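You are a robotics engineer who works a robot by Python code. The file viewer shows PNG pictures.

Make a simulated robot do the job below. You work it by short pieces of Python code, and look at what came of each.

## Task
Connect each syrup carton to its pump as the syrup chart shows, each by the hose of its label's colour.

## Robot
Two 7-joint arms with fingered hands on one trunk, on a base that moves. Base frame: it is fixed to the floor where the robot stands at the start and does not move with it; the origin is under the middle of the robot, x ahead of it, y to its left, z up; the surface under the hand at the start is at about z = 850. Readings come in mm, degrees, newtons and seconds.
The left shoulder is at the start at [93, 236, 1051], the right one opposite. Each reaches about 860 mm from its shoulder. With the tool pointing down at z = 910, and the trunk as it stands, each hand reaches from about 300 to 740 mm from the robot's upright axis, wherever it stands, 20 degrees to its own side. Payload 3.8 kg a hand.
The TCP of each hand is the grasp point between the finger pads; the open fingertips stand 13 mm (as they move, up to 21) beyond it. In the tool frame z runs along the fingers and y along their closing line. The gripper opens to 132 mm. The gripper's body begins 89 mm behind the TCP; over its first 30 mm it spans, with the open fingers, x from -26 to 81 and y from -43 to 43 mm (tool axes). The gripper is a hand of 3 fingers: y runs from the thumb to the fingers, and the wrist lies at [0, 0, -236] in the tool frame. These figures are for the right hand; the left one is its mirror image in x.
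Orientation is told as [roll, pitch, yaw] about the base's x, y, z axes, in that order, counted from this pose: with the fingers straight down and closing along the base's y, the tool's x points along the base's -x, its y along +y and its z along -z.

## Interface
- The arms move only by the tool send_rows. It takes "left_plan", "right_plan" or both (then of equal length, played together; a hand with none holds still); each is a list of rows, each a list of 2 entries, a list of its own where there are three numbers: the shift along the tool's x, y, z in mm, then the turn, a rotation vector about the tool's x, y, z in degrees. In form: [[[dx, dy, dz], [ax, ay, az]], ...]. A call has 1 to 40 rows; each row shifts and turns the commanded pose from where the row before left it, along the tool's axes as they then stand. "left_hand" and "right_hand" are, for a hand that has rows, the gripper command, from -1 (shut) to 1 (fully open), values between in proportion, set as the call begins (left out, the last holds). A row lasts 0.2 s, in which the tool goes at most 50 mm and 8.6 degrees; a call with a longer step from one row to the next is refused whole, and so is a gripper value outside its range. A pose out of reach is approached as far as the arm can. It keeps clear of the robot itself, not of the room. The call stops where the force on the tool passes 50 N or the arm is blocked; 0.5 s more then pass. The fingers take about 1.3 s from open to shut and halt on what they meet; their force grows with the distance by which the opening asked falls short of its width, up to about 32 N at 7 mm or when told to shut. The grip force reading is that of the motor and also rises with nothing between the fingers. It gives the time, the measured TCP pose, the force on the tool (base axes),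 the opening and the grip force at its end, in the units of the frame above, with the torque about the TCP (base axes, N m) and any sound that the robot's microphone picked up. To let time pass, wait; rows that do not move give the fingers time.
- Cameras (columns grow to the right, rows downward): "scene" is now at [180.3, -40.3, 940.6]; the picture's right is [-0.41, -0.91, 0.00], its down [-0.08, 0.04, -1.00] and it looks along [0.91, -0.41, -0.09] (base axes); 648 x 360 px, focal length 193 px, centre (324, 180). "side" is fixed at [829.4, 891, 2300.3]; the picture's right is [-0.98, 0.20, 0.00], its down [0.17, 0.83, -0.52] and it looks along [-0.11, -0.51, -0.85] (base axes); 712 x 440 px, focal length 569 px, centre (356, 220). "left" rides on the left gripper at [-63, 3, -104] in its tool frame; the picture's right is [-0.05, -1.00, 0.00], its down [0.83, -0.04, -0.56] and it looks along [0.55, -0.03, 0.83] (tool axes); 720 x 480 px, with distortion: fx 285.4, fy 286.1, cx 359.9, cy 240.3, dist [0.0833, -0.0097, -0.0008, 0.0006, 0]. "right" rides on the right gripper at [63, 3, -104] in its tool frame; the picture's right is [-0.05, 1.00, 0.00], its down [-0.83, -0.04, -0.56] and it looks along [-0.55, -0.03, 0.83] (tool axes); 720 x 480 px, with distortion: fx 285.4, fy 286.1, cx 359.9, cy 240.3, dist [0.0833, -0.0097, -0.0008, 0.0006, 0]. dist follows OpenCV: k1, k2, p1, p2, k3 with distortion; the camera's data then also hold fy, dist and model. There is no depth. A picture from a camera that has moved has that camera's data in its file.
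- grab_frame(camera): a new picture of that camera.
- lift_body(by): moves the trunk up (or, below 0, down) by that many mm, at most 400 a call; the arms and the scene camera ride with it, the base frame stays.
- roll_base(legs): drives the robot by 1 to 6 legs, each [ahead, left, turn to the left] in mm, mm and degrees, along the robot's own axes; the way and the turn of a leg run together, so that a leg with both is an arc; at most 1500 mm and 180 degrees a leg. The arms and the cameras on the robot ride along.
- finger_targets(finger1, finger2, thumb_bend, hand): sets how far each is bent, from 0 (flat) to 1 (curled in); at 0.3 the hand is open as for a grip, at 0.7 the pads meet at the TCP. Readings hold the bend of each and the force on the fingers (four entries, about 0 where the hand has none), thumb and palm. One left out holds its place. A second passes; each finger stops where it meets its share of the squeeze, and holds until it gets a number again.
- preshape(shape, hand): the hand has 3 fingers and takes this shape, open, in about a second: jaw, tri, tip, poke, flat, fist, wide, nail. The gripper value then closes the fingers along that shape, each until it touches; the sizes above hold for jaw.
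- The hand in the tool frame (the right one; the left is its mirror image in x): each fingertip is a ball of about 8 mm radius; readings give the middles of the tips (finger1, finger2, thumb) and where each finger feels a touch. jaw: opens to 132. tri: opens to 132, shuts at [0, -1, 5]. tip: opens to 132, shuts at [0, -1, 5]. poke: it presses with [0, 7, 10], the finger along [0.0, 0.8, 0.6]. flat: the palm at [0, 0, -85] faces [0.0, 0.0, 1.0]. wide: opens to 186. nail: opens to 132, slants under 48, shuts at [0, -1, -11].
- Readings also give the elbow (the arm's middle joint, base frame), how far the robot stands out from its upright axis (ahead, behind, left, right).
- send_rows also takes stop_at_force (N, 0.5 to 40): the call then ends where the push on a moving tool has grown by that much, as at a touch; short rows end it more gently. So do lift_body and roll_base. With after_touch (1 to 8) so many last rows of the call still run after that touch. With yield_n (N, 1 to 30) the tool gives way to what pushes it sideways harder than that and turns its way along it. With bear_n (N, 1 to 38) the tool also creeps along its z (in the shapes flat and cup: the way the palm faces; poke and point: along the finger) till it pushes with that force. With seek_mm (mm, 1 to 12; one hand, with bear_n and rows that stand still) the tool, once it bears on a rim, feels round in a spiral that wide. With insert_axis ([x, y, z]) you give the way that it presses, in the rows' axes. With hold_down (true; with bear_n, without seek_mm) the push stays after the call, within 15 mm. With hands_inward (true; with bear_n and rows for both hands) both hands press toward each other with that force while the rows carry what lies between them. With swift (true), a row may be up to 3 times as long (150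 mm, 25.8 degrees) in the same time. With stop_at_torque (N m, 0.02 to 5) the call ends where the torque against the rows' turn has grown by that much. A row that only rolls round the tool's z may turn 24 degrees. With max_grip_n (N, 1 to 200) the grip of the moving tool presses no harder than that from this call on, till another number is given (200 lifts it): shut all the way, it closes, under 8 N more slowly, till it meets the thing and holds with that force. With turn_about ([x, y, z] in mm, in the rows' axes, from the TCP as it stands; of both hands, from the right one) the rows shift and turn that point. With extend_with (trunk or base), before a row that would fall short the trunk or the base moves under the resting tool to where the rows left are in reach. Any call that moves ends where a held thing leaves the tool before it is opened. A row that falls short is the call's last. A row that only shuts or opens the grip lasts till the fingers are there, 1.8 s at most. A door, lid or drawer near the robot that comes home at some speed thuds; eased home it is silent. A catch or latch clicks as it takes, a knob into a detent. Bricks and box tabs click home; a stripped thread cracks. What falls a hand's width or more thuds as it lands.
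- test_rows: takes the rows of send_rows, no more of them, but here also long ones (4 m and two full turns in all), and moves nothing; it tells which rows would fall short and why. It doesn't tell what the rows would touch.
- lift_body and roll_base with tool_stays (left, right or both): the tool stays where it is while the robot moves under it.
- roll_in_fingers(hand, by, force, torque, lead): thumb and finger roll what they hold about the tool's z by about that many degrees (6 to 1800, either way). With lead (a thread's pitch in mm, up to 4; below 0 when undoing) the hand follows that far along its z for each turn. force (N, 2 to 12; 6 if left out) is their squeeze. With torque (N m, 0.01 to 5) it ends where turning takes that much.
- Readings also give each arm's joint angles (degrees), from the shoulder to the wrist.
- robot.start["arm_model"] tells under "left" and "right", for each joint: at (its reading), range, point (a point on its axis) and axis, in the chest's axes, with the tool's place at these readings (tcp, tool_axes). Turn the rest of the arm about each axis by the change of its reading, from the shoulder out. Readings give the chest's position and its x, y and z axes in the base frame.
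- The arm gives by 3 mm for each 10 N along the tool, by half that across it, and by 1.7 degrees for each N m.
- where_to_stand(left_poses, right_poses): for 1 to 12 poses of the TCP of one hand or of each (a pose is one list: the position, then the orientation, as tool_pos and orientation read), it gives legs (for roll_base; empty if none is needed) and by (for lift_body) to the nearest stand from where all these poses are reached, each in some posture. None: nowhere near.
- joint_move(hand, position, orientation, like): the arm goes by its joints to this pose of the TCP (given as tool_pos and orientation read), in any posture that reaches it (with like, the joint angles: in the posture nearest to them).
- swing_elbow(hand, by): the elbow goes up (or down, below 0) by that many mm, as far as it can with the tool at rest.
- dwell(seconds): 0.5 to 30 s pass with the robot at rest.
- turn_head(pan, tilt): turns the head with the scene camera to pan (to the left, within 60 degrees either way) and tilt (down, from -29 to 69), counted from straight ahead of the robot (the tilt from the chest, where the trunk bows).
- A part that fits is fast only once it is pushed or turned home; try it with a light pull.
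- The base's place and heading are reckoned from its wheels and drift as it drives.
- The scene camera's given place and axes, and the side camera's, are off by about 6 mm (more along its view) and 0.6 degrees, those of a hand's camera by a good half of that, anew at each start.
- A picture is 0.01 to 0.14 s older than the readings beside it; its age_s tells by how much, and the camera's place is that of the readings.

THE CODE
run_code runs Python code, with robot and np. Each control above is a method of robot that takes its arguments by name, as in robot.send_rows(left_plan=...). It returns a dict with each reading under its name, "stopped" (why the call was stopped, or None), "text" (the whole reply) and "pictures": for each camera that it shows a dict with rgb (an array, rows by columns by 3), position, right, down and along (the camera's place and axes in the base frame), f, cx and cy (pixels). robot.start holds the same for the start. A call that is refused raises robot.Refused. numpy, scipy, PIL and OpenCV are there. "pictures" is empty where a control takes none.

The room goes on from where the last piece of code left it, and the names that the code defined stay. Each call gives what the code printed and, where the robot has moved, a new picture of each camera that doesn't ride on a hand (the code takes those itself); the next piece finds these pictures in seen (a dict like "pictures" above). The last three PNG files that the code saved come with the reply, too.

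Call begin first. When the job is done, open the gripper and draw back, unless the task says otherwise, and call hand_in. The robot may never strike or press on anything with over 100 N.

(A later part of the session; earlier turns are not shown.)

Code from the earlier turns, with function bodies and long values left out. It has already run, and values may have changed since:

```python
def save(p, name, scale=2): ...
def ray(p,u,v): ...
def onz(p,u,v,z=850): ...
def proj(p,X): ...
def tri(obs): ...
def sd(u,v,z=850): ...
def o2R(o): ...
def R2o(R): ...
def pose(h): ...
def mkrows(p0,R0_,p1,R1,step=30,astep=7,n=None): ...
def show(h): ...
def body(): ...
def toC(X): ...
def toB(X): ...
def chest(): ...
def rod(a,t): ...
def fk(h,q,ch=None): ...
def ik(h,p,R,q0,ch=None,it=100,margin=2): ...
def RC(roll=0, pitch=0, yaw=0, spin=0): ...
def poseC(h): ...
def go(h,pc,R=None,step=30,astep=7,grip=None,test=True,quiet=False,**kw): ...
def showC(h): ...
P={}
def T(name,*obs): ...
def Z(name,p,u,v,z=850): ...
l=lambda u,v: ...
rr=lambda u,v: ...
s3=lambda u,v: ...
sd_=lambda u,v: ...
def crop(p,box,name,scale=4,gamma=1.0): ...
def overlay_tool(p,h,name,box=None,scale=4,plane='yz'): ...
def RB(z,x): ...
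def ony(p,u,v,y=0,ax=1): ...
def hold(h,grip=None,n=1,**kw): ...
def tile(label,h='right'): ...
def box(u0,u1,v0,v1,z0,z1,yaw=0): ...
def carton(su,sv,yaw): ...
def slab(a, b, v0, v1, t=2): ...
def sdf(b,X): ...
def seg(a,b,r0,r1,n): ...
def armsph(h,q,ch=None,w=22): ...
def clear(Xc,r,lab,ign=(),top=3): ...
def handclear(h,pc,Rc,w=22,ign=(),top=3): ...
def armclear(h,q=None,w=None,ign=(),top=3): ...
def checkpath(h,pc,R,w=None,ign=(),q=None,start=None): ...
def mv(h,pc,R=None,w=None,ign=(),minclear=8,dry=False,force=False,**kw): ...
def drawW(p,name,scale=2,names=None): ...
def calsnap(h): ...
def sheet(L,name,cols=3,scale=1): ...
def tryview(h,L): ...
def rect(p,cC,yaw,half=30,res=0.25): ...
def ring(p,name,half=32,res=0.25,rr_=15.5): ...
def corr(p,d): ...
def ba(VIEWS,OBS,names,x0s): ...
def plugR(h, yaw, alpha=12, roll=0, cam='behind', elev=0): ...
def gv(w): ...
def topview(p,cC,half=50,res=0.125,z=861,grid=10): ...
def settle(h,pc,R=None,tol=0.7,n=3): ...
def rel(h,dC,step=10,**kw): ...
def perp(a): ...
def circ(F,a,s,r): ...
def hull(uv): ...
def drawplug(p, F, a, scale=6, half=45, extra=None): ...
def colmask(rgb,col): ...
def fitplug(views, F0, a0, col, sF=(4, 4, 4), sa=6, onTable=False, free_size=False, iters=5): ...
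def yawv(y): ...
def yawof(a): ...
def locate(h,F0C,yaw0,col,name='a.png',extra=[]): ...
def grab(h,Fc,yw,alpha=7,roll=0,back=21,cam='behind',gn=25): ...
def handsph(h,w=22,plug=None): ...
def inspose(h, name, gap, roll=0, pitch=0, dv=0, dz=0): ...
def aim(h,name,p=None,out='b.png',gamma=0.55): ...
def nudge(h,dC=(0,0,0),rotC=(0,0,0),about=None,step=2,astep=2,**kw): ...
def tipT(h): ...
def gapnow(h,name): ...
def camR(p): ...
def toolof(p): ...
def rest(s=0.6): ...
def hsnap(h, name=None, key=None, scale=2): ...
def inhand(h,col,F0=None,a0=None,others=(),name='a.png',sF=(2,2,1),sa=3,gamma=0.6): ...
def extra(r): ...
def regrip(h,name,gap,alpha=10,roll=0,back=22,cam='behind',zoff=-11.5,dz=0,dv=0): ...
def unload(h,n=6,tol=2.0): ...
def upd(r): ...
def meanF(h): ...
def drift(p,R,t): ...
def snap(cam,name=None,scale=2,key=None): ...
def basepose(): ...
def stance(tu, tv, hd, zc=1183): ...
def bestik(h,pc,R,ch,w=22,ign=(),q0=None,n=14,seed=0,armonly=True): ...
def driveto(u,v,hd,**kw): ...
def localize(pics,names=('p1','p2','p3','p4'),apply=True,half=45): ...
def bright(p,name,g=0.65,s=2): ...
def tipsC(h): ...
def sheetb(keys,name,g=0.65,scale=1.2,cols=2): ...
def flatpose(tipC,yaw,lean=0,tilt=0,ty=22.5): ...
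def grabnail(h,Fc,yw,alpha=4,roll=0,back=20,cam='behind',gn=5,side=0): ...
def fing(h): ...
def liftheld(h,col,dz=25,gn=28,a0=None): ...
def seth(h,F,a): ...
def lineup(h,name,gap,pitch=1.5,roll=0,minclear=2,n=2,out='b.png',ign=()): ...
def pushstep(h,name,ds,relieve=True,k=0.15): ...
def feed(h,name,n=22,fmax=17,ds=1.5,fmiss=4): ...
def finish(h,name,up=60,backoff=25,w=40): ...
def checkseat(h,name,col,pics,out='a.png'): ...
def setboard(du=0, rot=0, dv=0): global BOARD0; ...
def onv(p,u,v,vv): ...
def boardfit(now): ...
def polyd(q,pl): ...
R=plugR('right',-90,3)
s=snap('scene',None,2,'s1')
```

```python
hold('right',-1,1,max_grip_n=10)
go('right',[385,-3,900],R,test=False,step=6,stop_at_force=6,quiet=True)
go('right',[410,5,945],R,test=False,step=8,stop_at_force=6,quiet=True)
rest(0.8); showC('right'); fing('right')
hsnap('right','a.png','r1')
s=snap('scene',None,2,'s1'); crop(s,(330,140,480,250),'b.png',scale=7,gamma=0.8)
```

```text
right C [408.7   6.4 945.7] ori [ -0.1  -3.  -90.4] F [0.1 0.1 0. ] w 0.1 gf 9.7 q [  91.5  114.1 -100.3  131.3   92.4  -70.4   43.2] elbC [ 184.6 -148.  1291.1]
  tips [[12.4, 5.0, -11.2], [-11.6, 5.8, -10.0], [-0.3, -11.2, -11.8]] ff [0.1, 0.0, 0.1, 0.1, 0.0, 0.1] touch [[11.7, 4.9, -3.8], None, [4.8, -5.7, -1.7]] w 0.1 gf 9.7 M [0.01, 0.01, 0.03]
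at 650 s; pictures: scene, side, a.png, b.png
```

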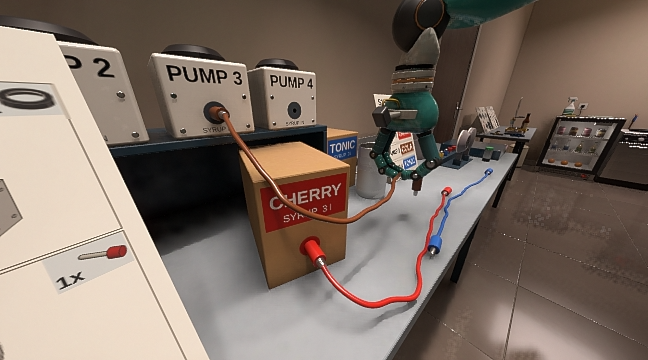

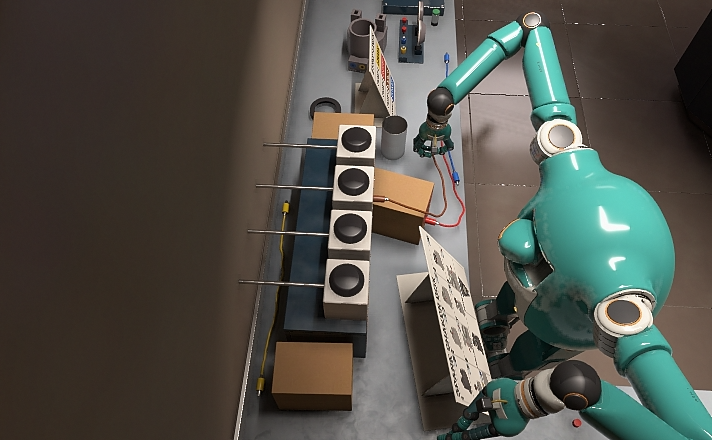

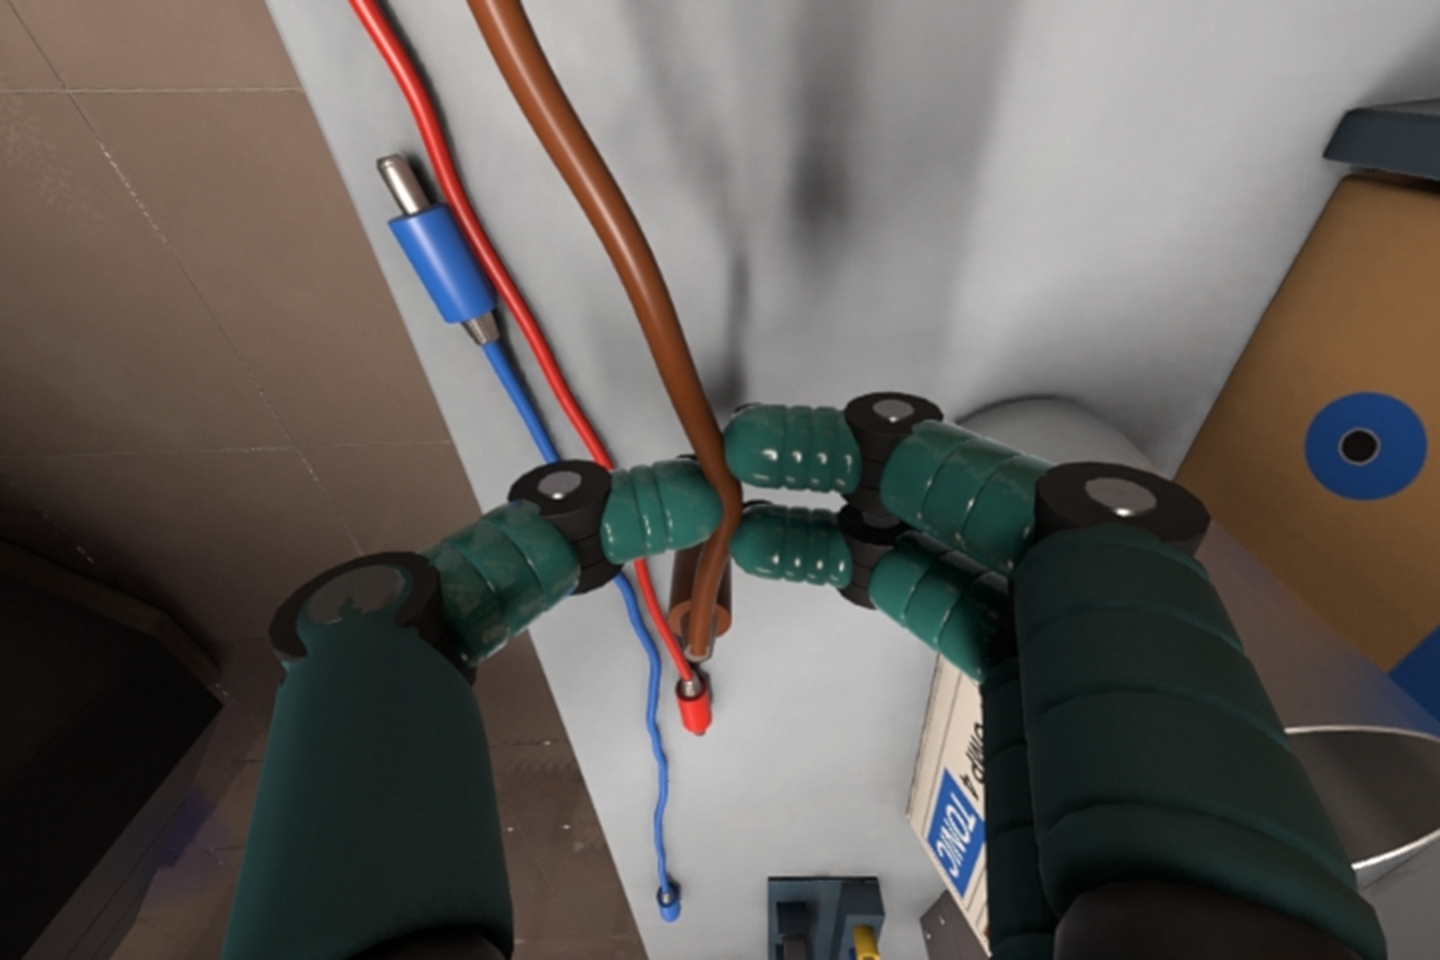

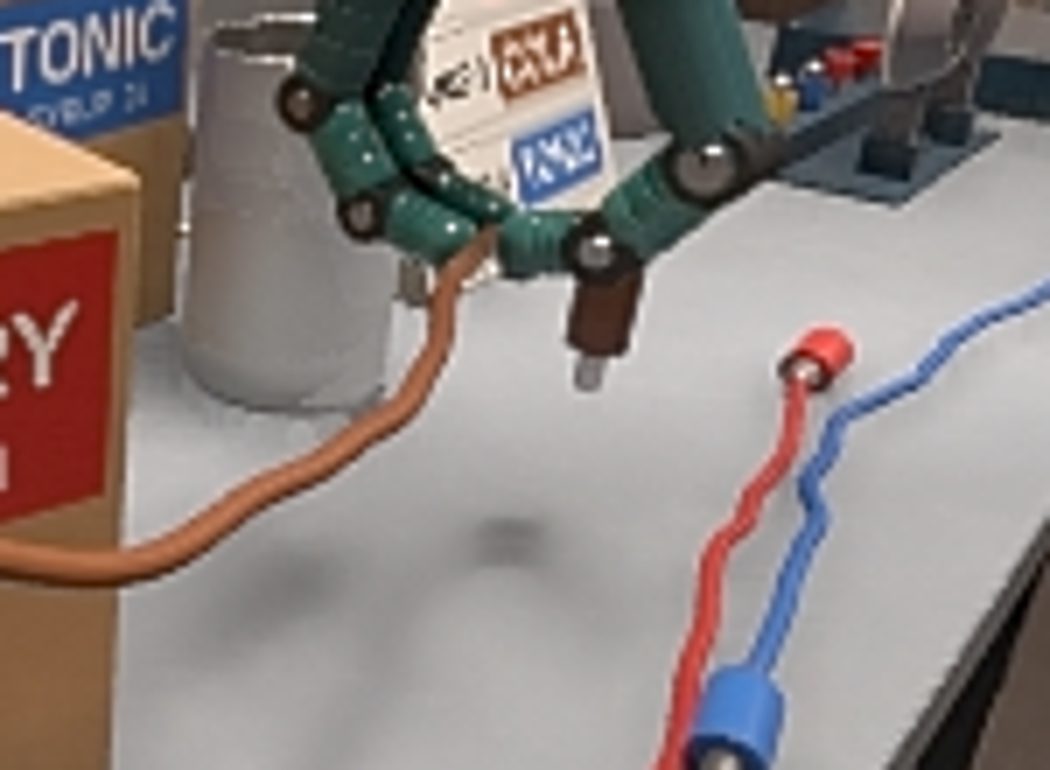

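```python
R0=plugR('right',0,3)
mv('right',[425,30,945],R0,w=2,step=15,astep=6,stop_at_force=6)
rest(1.0); showC('right')
p=hsnap('right','a.png','r1')
s=snap('scene',None,2,'s1'); crop(s,(300,140,450,250),'b.png',scale=7,gamma=0.8)
```

```text
check [(34.6, 'cup', 'finger', np.float64(0.05)), (48.3, 'cherry', 'finger', np.float64(1.0)), (97.3, 'counter', 'finger', np.float64(0.77))] 0.3 
right C [427.4  28.5 943.3] ori [-0.  -2.9 -0.1] F [ 0.1  0.  -0.7] w 0.1 gf 10.0 q [ 86.9 111.9 -95.1 131.4  92.6 -65.9 -44.7] elbC [ 194.3 -145.1 1287.3]
right C [427.5  28.3 943.2] ori [-0.  -3.  -0.4] F [ 0.6  0.4 -0.1] w 0.1 gf 10.6 q [ 86.8 111.9 -95.1 131.3  92.6 -65.9 -44.6] elbC [ 194.3 -145.1 1287.3]
at 657 s; pictures: scene, side, a.png, b.png
```

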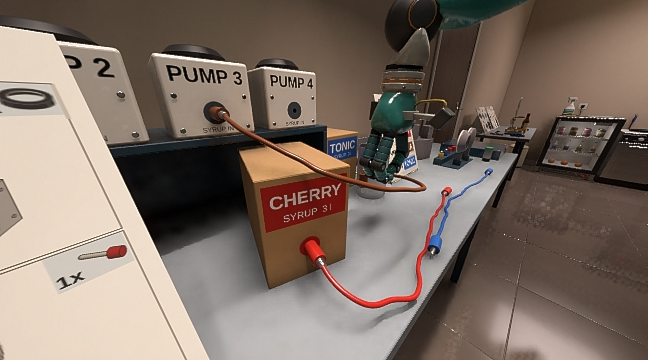

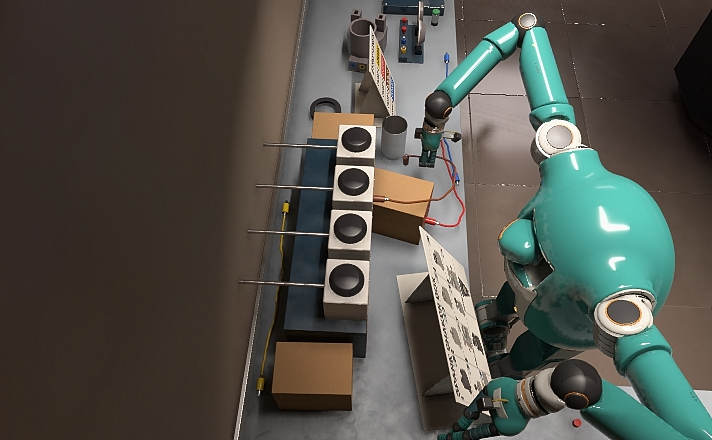

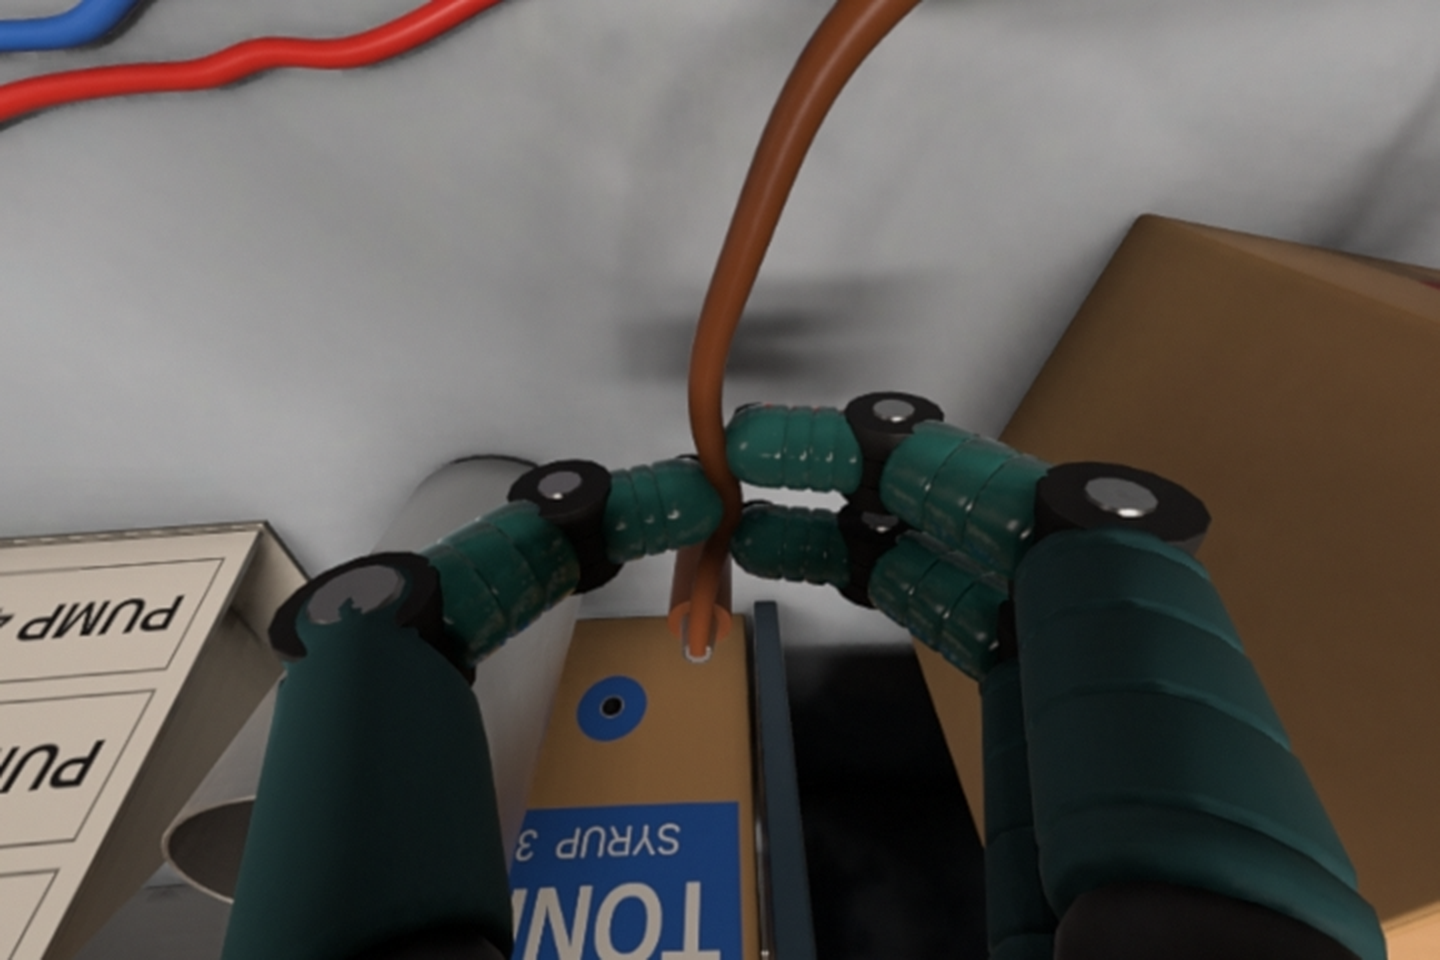

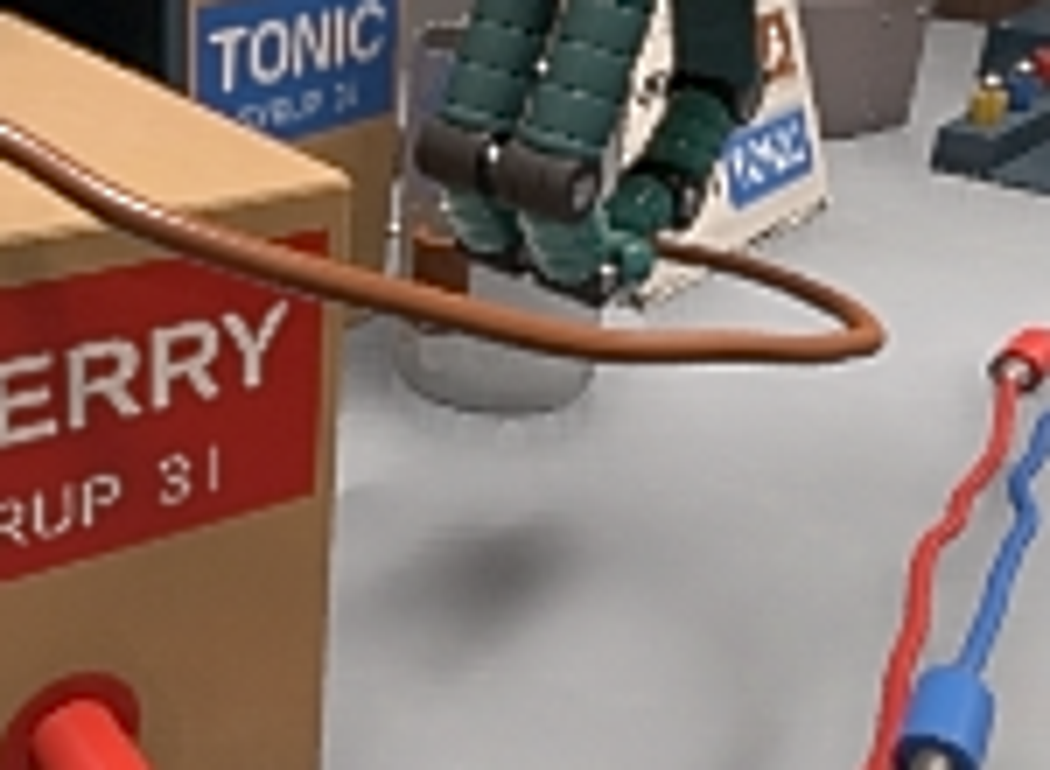

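```python
R0=plugR('right',-20,3)
mv('right',[428,25,905],R0,w=2,step=10,astep=5,stop_at_force=6)
go('right',[426,26,893],R0,test=False,step=4,stop_at_force=6,quiet=True)
go('right',[410,32,880],R0,test=False,step=4,stop_at_force=6,quiet=True)
rest(0.5)
s=snap('scene',None,2,'s1'); crop(s,(320,160,470,270),'b.png',scale=7,gamma=0.8)
p=hsnap('right','a.png','r1')
```

```text
check [(49.6, 'cherry', 'finger', np.float64(0.25)), (50.3, 'cup', 'thumb', np.float64(0.25)), (57.3, 'counter', 'finger', np.float64(1.0))] 0.0 
right C [427.8  25.4 905.1] ori [  0.   -2.7 -19.7] F [-0.5  0.1 -0.4] w 0.1 gf 10.5 q [ 81.9 108.1 -97.3 130.   86.8 -61.1 -22.2] elbC [ 216.8 -142.4 1277.9]
at 663 s; pictures: scene, side, b.png, a.png
```

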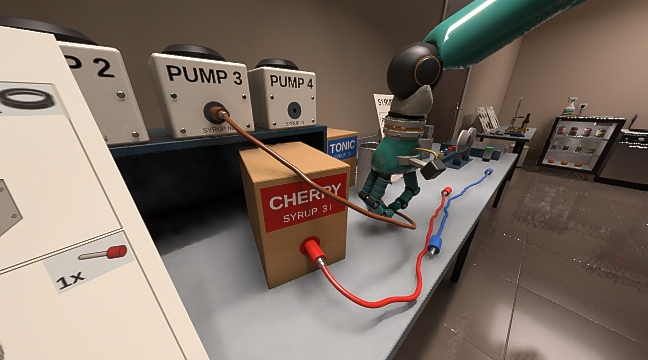

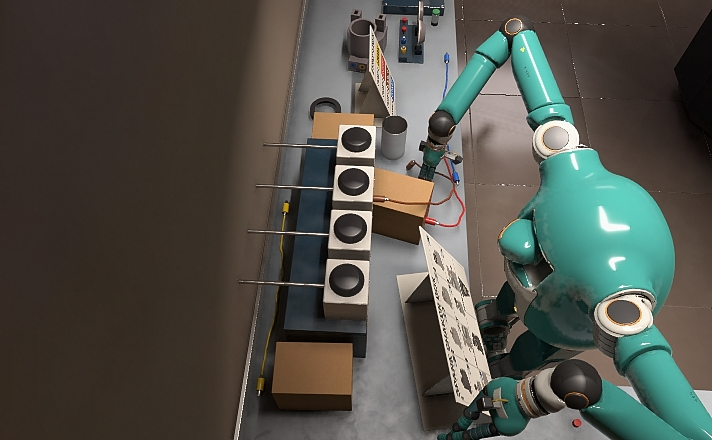

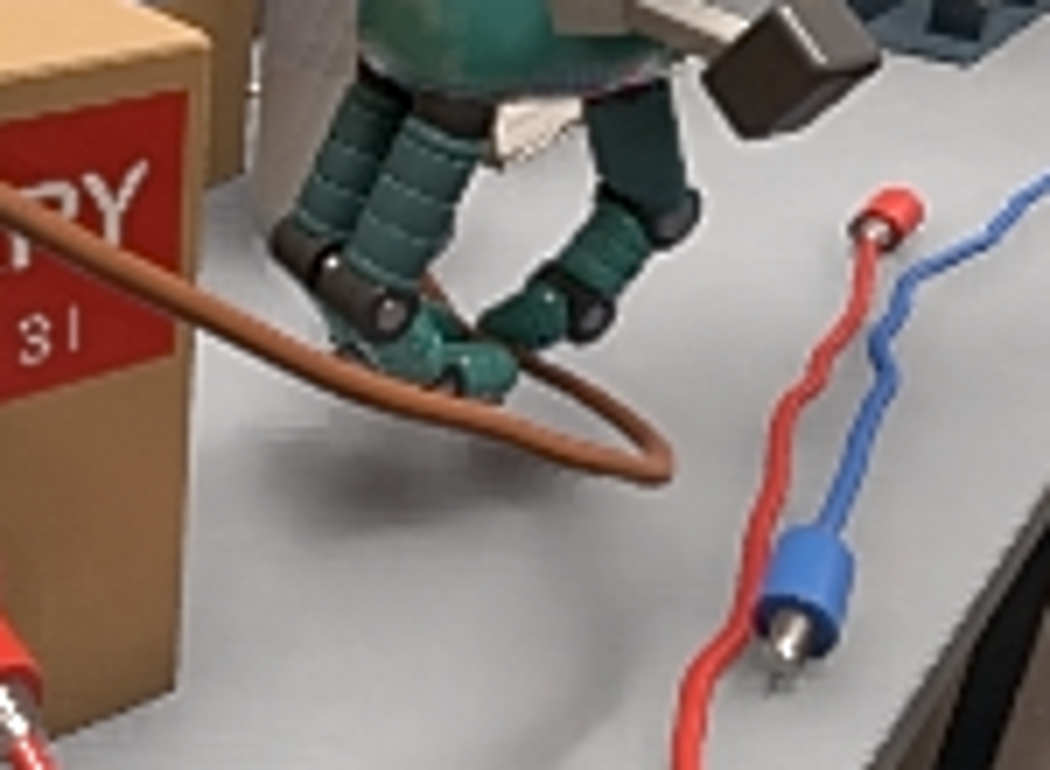

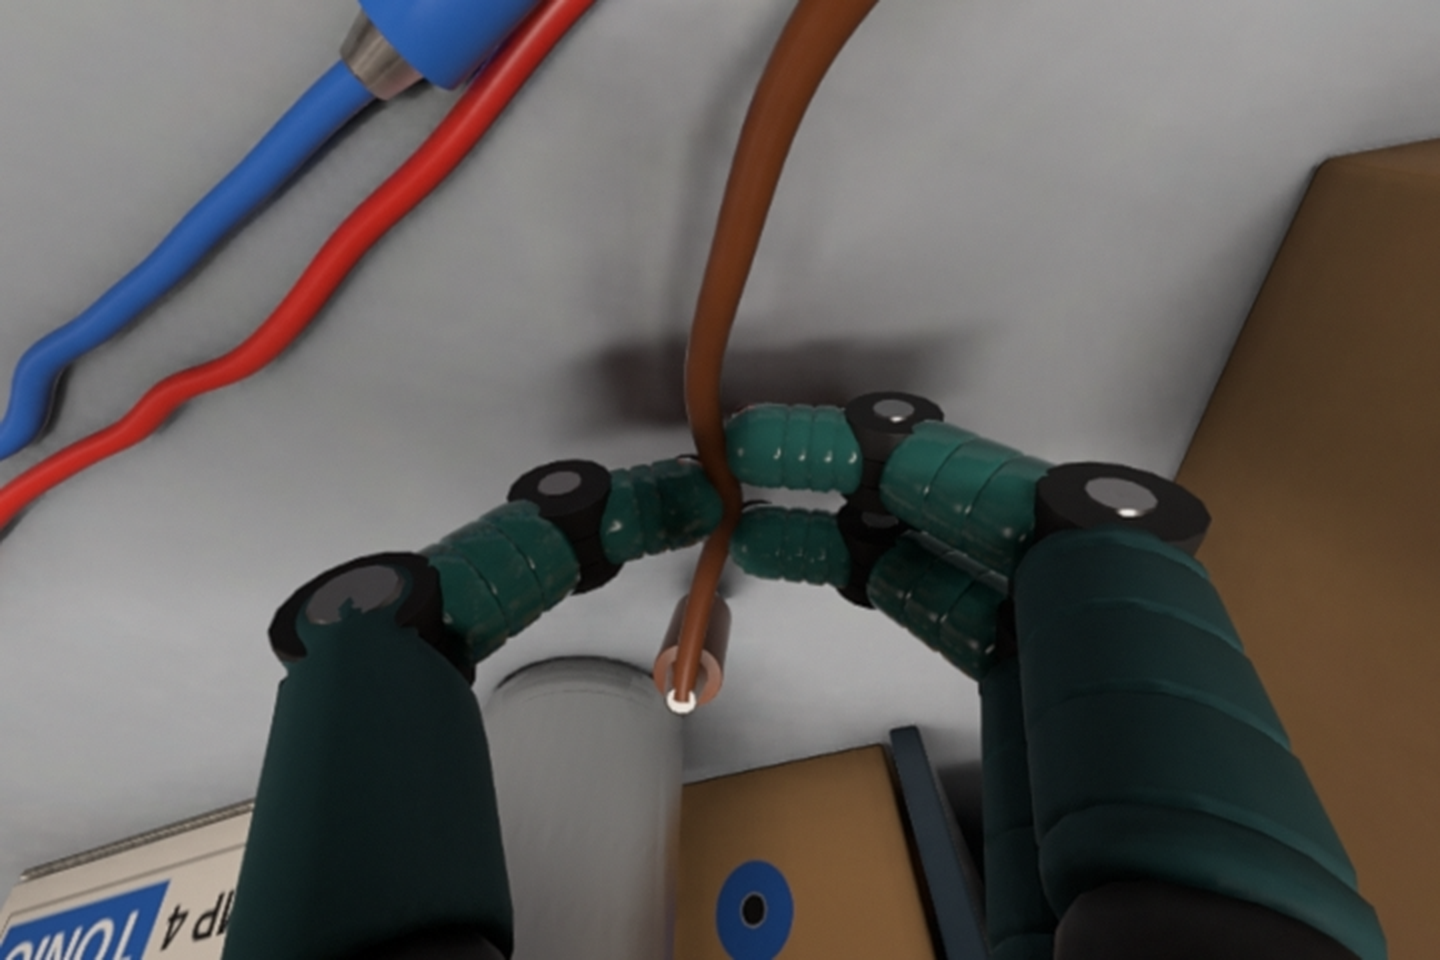

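```python
go('right',[390,39,874],R0,test=False,step=4,stop_at_force=6,quiet=True)
go('right',[376,44,856],R0,test=False,step=4,stop_at_force=6,quiet=True)
rest(0.5); showC('right')
s=snap('scene',None,2,'s1'); crop(s,(320,180,470,290),'b.png',scale=7,gamma=0.8)
p=hsnap('right','a.png','r1')
```

```text
right C [375.7  42.6 856.1] ori [  0.2  -3.1 -20.1] F [ 0.3 -0.3  0. ] w 0.1 gf 10.1 q [  73.6  107.  -101.2  138.6   71.   -53.9   -8.6] elbC [ 215.8 -142.4 1269.1]
at 667 s; pictures: scene, side, b.png, a.png
```

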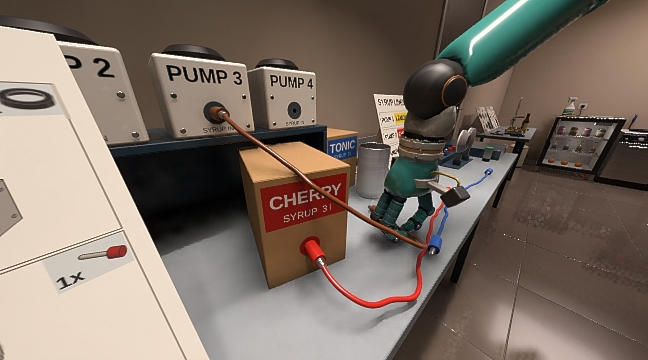

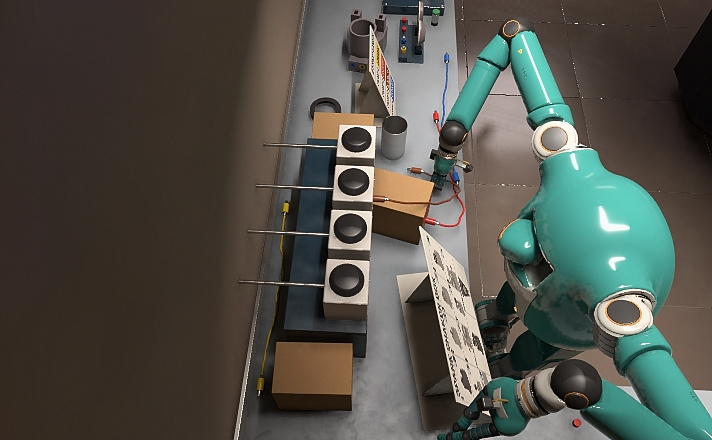

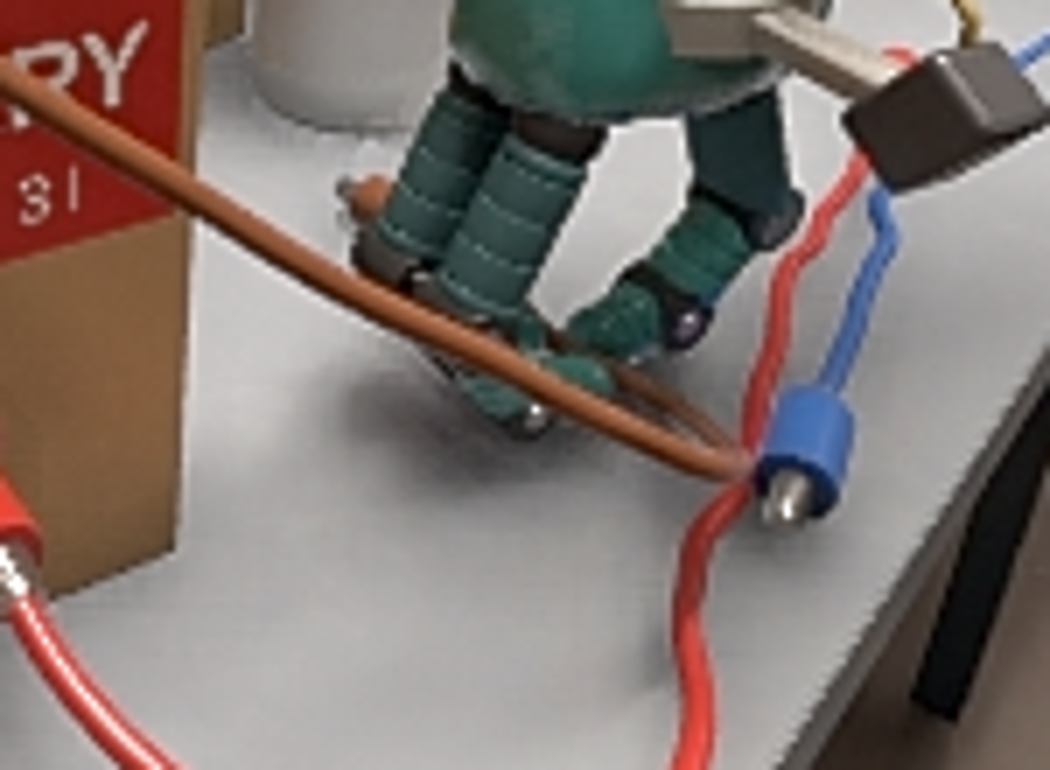

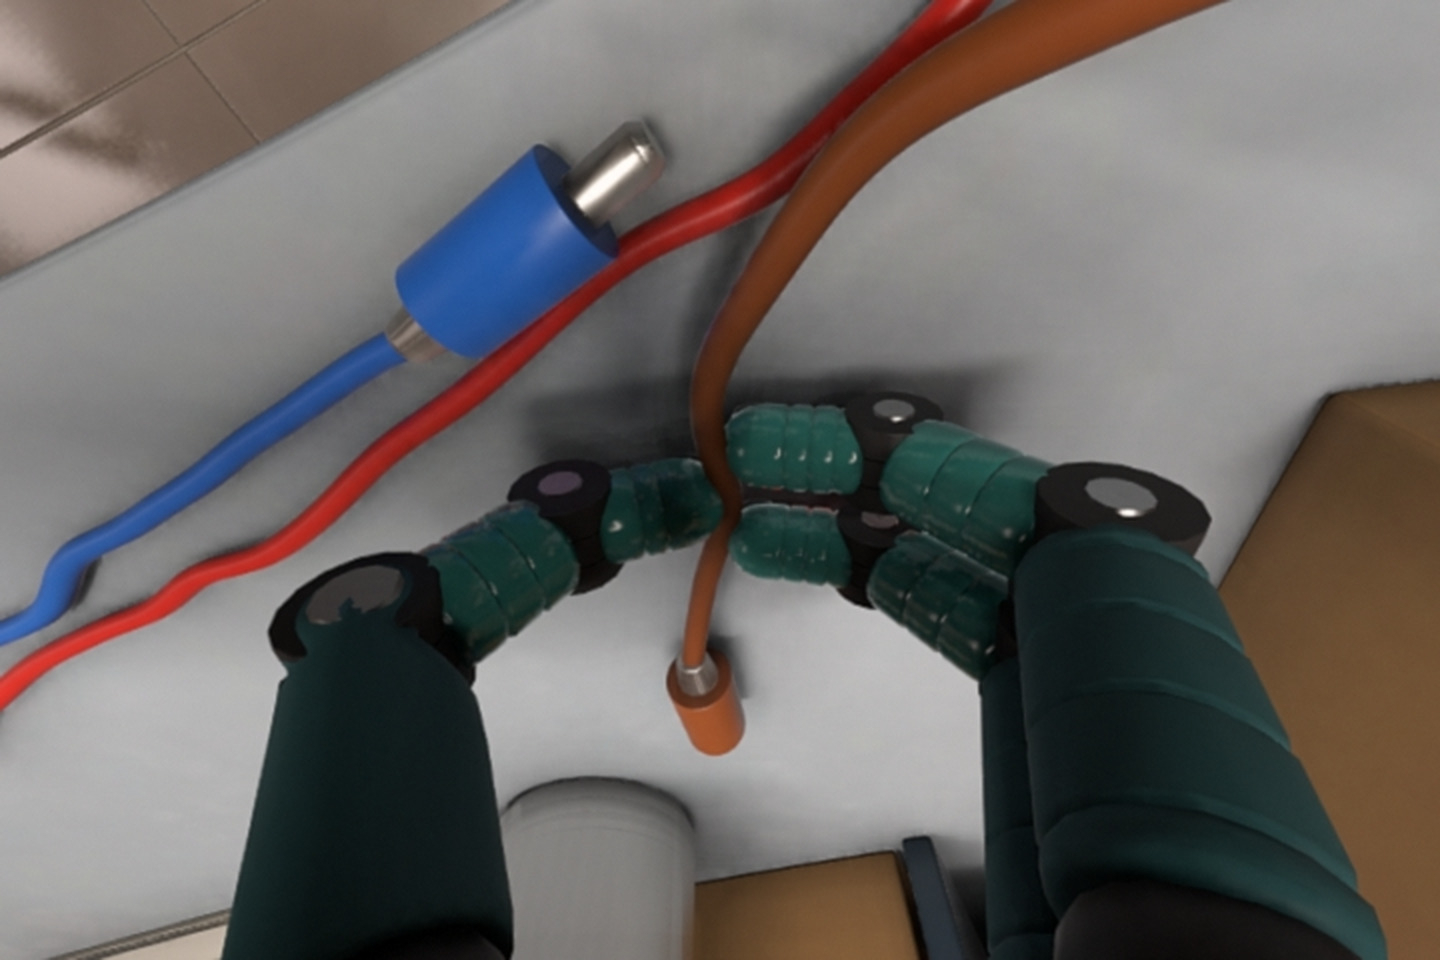

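```python
go('right',[376,44,852],R0,test=False,step=2,stop_at_force=4,quiet=True)
hold('right',gv(12),3); hold('right',gv(22),3); hold('right',gv(30),3)
rest(0.8); showC('right')
p=hsnap('right','a.png','r1')
s=snap('scene',None,2,'s1'); crop(s,(320,180,470,290),'b.png',scale=7,gamma=0.8)
```

```text
right C [376.3  43.9 852.4] ori [ -0.4  -2.8 -19.5] F [-0.   0.1 -0.5] w 27.4 gf 0.1 q [  73.4  106.  -101.2  138.1   70.7  -54.2   -8.5] elbC [ 221.3 -142.6 1268.7]
at 673 s; pictures: scene, side, a.png, b.png
```

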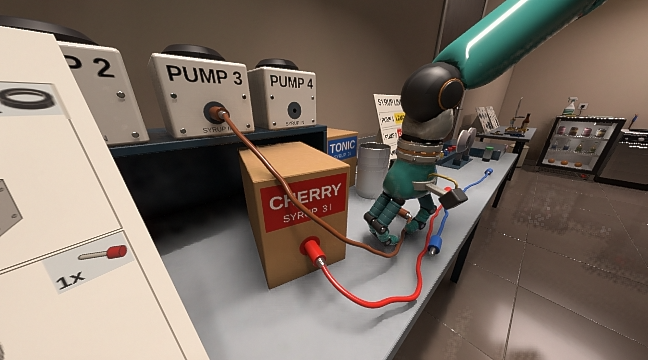

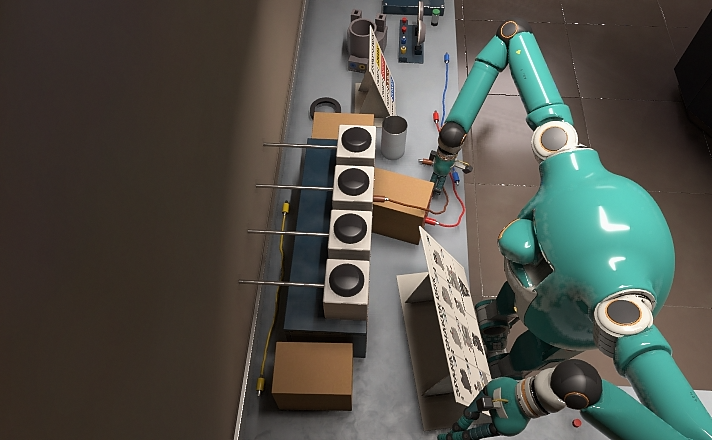

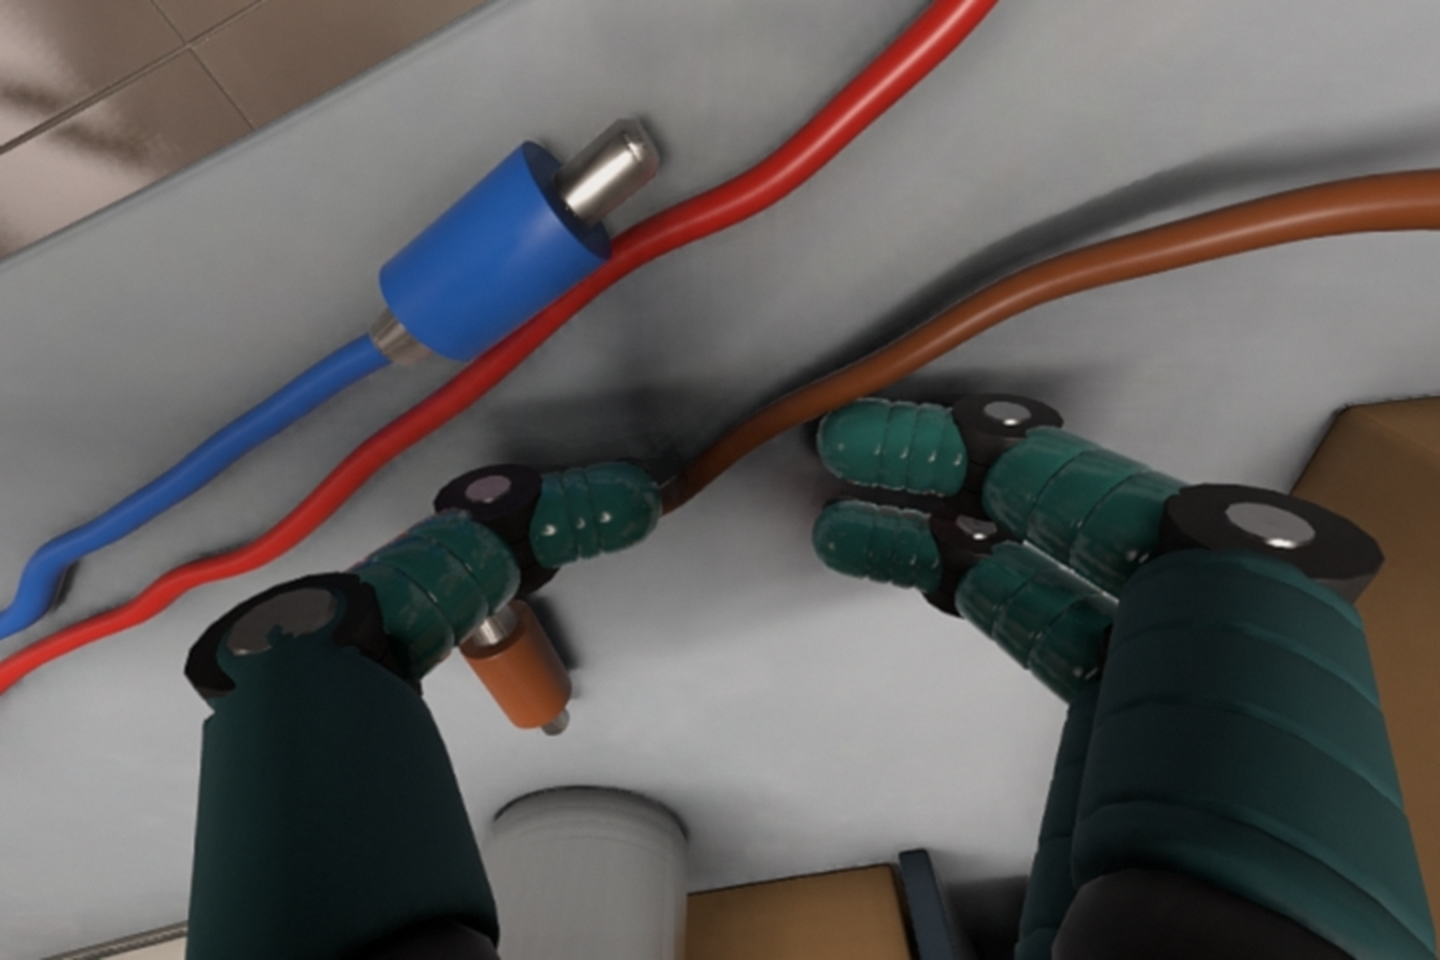

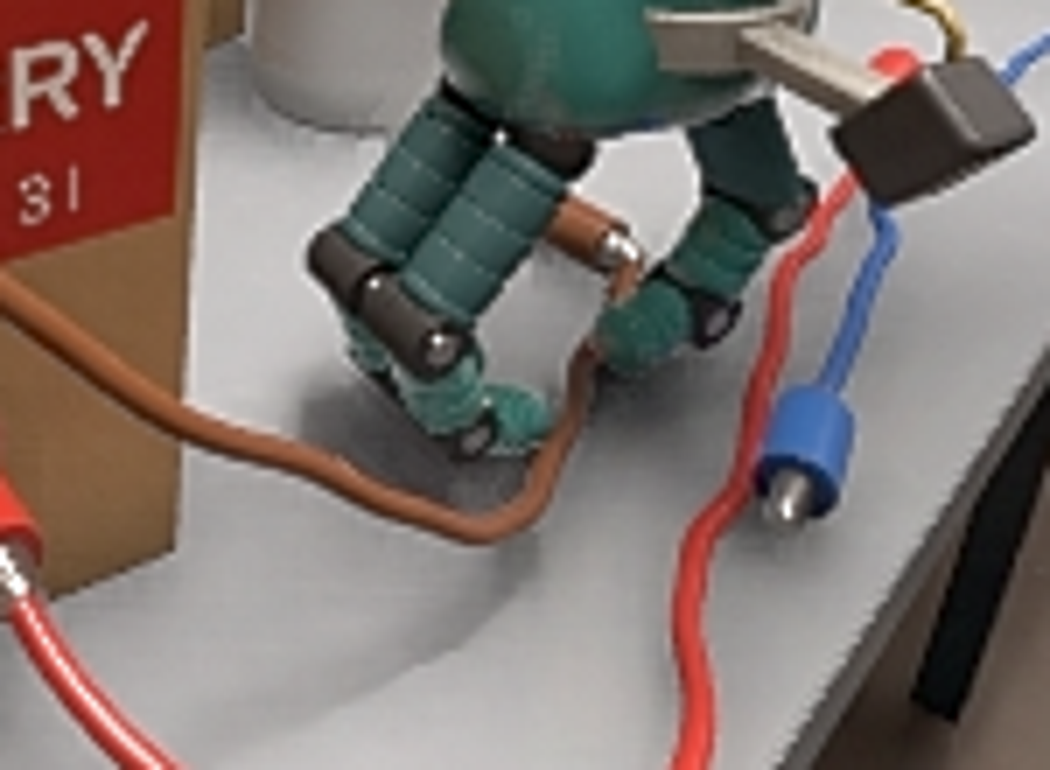

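```python
go('right',[378,42,875],R0,test=False,step=3,stop_at_force=4,quiet=True)
go('right',[385,20,905],R0,test=False,step=8,stop_at_force=4,quiet=True)
rest(1.5); showC('right')
p=hsnap('right','a.png','r1')
s=snap('scene',None,2,'s1'); crop(s,(320,160,470,270),'b.png',scale=7,gamma=0.8)
```

```text
right C [386.2  20.9 905.4] ori [ -0.3  -2.8 -20. ] F [0.9 0.2 0.5] w 27.7 gf 0.1 q [ 77.7 114.3 -96.  137.4  83.6 -59.6 -20.4] elbC [ 183.6 -145.6 1291.4]
at 678 s; pictures: scene, side, a.png, b.png
```

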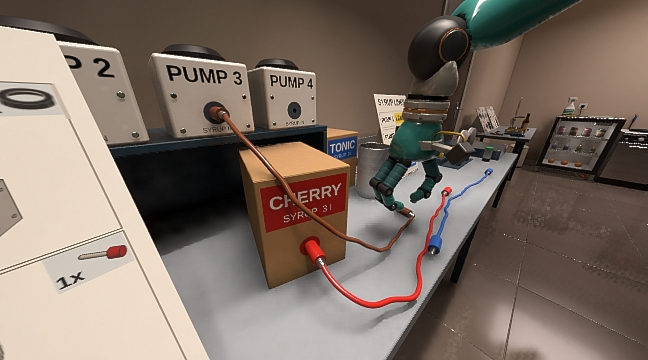

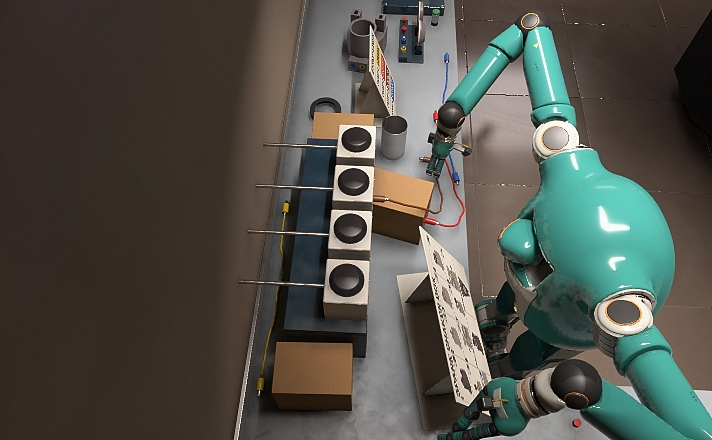

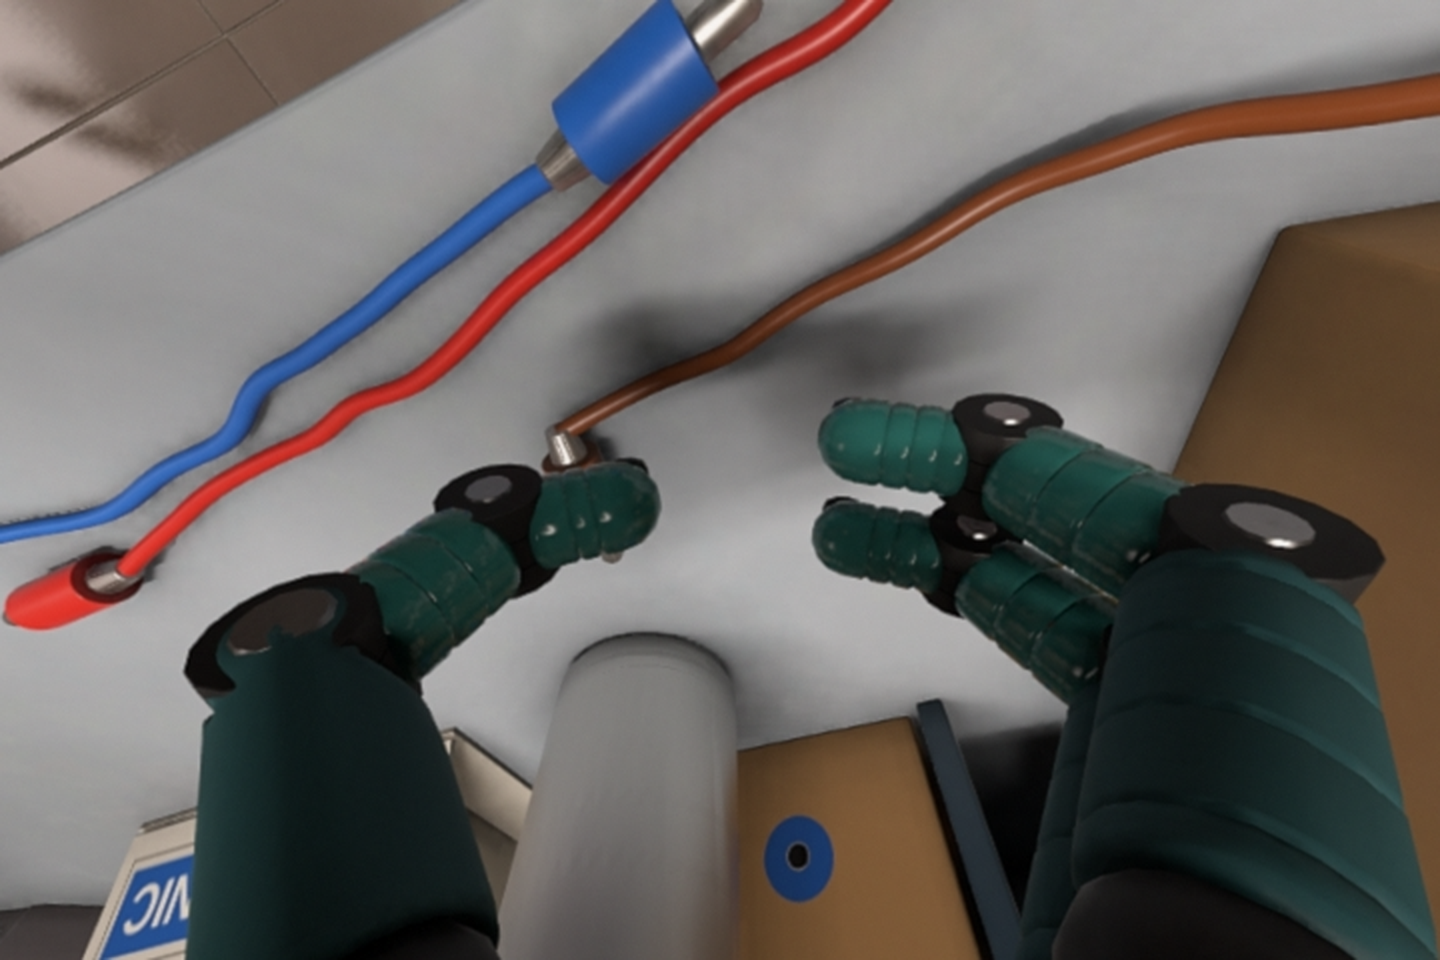

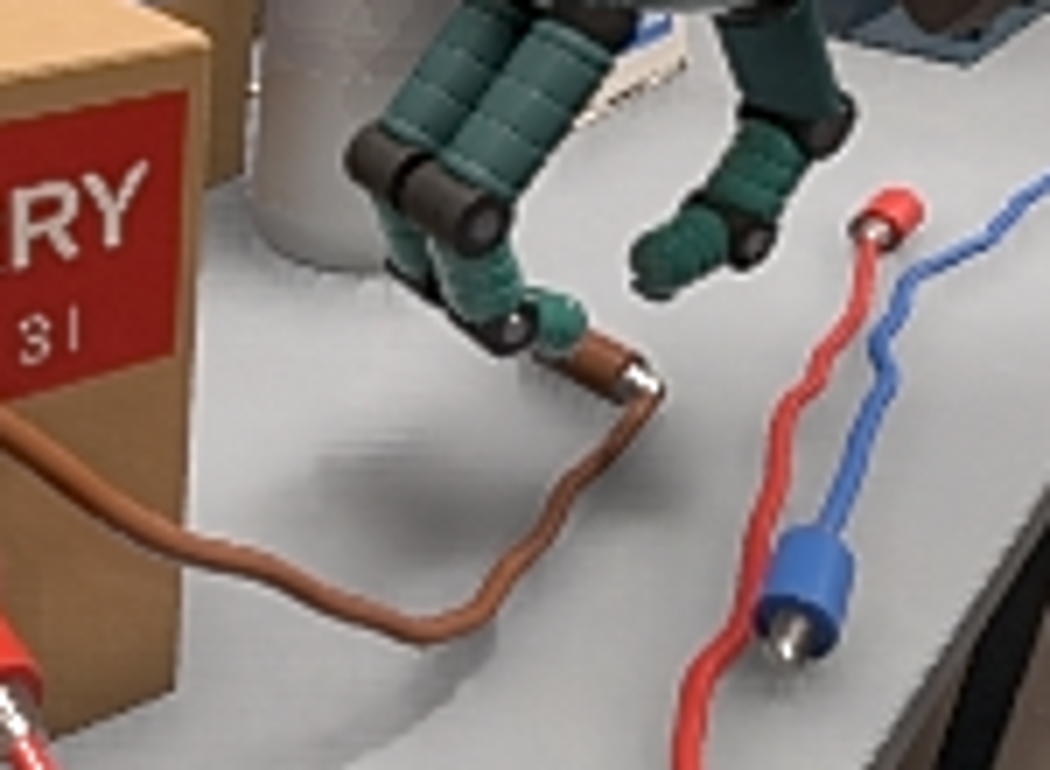

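```python
p=P['r1']
A=toC(np.array(onz(p,556/2,430/2,858.5)).ravel()); B=toC(np.array(onz(p,612/2,560/2,858.5)).ravel())
yw=np.degrees(np.arctan2(B[1]-A[1],B[0]-A[0])); print(A,B,yw,np.linalg.norm(B-A))
Fc=A+yawv(yw)*40 if False else A+(B-A)/np.linalg.norm(B-A)*40
mv('right',[Fc[0]-25,Fc[1],892],plugR('right',yw,4),w=28,step=10,stop_at_force=5)
rest(0.8)
Fc,yw=locate('right',Fc,yw,'brown'); print(Fc,yw)
hsnap('right','b.png','r1');
```

```text
[384.3 -35.2 858.5] [437.9 -46.4 858.5] -11.790763072189447 54.777025342342014
  check [(44.1, 'counter', 'finger', np.float64(1.0)), (60.0, 'cup', 'finger', np.float64(1.0)), (76.3, 'cherry', 'finger', np.float64(0.25))] 0.1 
right C [399.3 -43.9 893.1] ori [  0.2  -3.7 -12. ] F [-0.8 -0.5  0.2] w 27.7 gf 0.2 q [ 73.7 118.4 -98.3 127.6  88.2 -52.5 -44.2] elbC [ 160.  -146.2 1299.2]
fit n [38] rms 0.24 sd [0.2 0.2 0.2 0.5 0.2] L,r 30.01 8.42
plug front [422.7 -41.1 858.7] yaw -10.9
[422.7 -41.1 858.7] -10.91682096374006
at 683 s; pictures: scene, side, a.png, b.png
```

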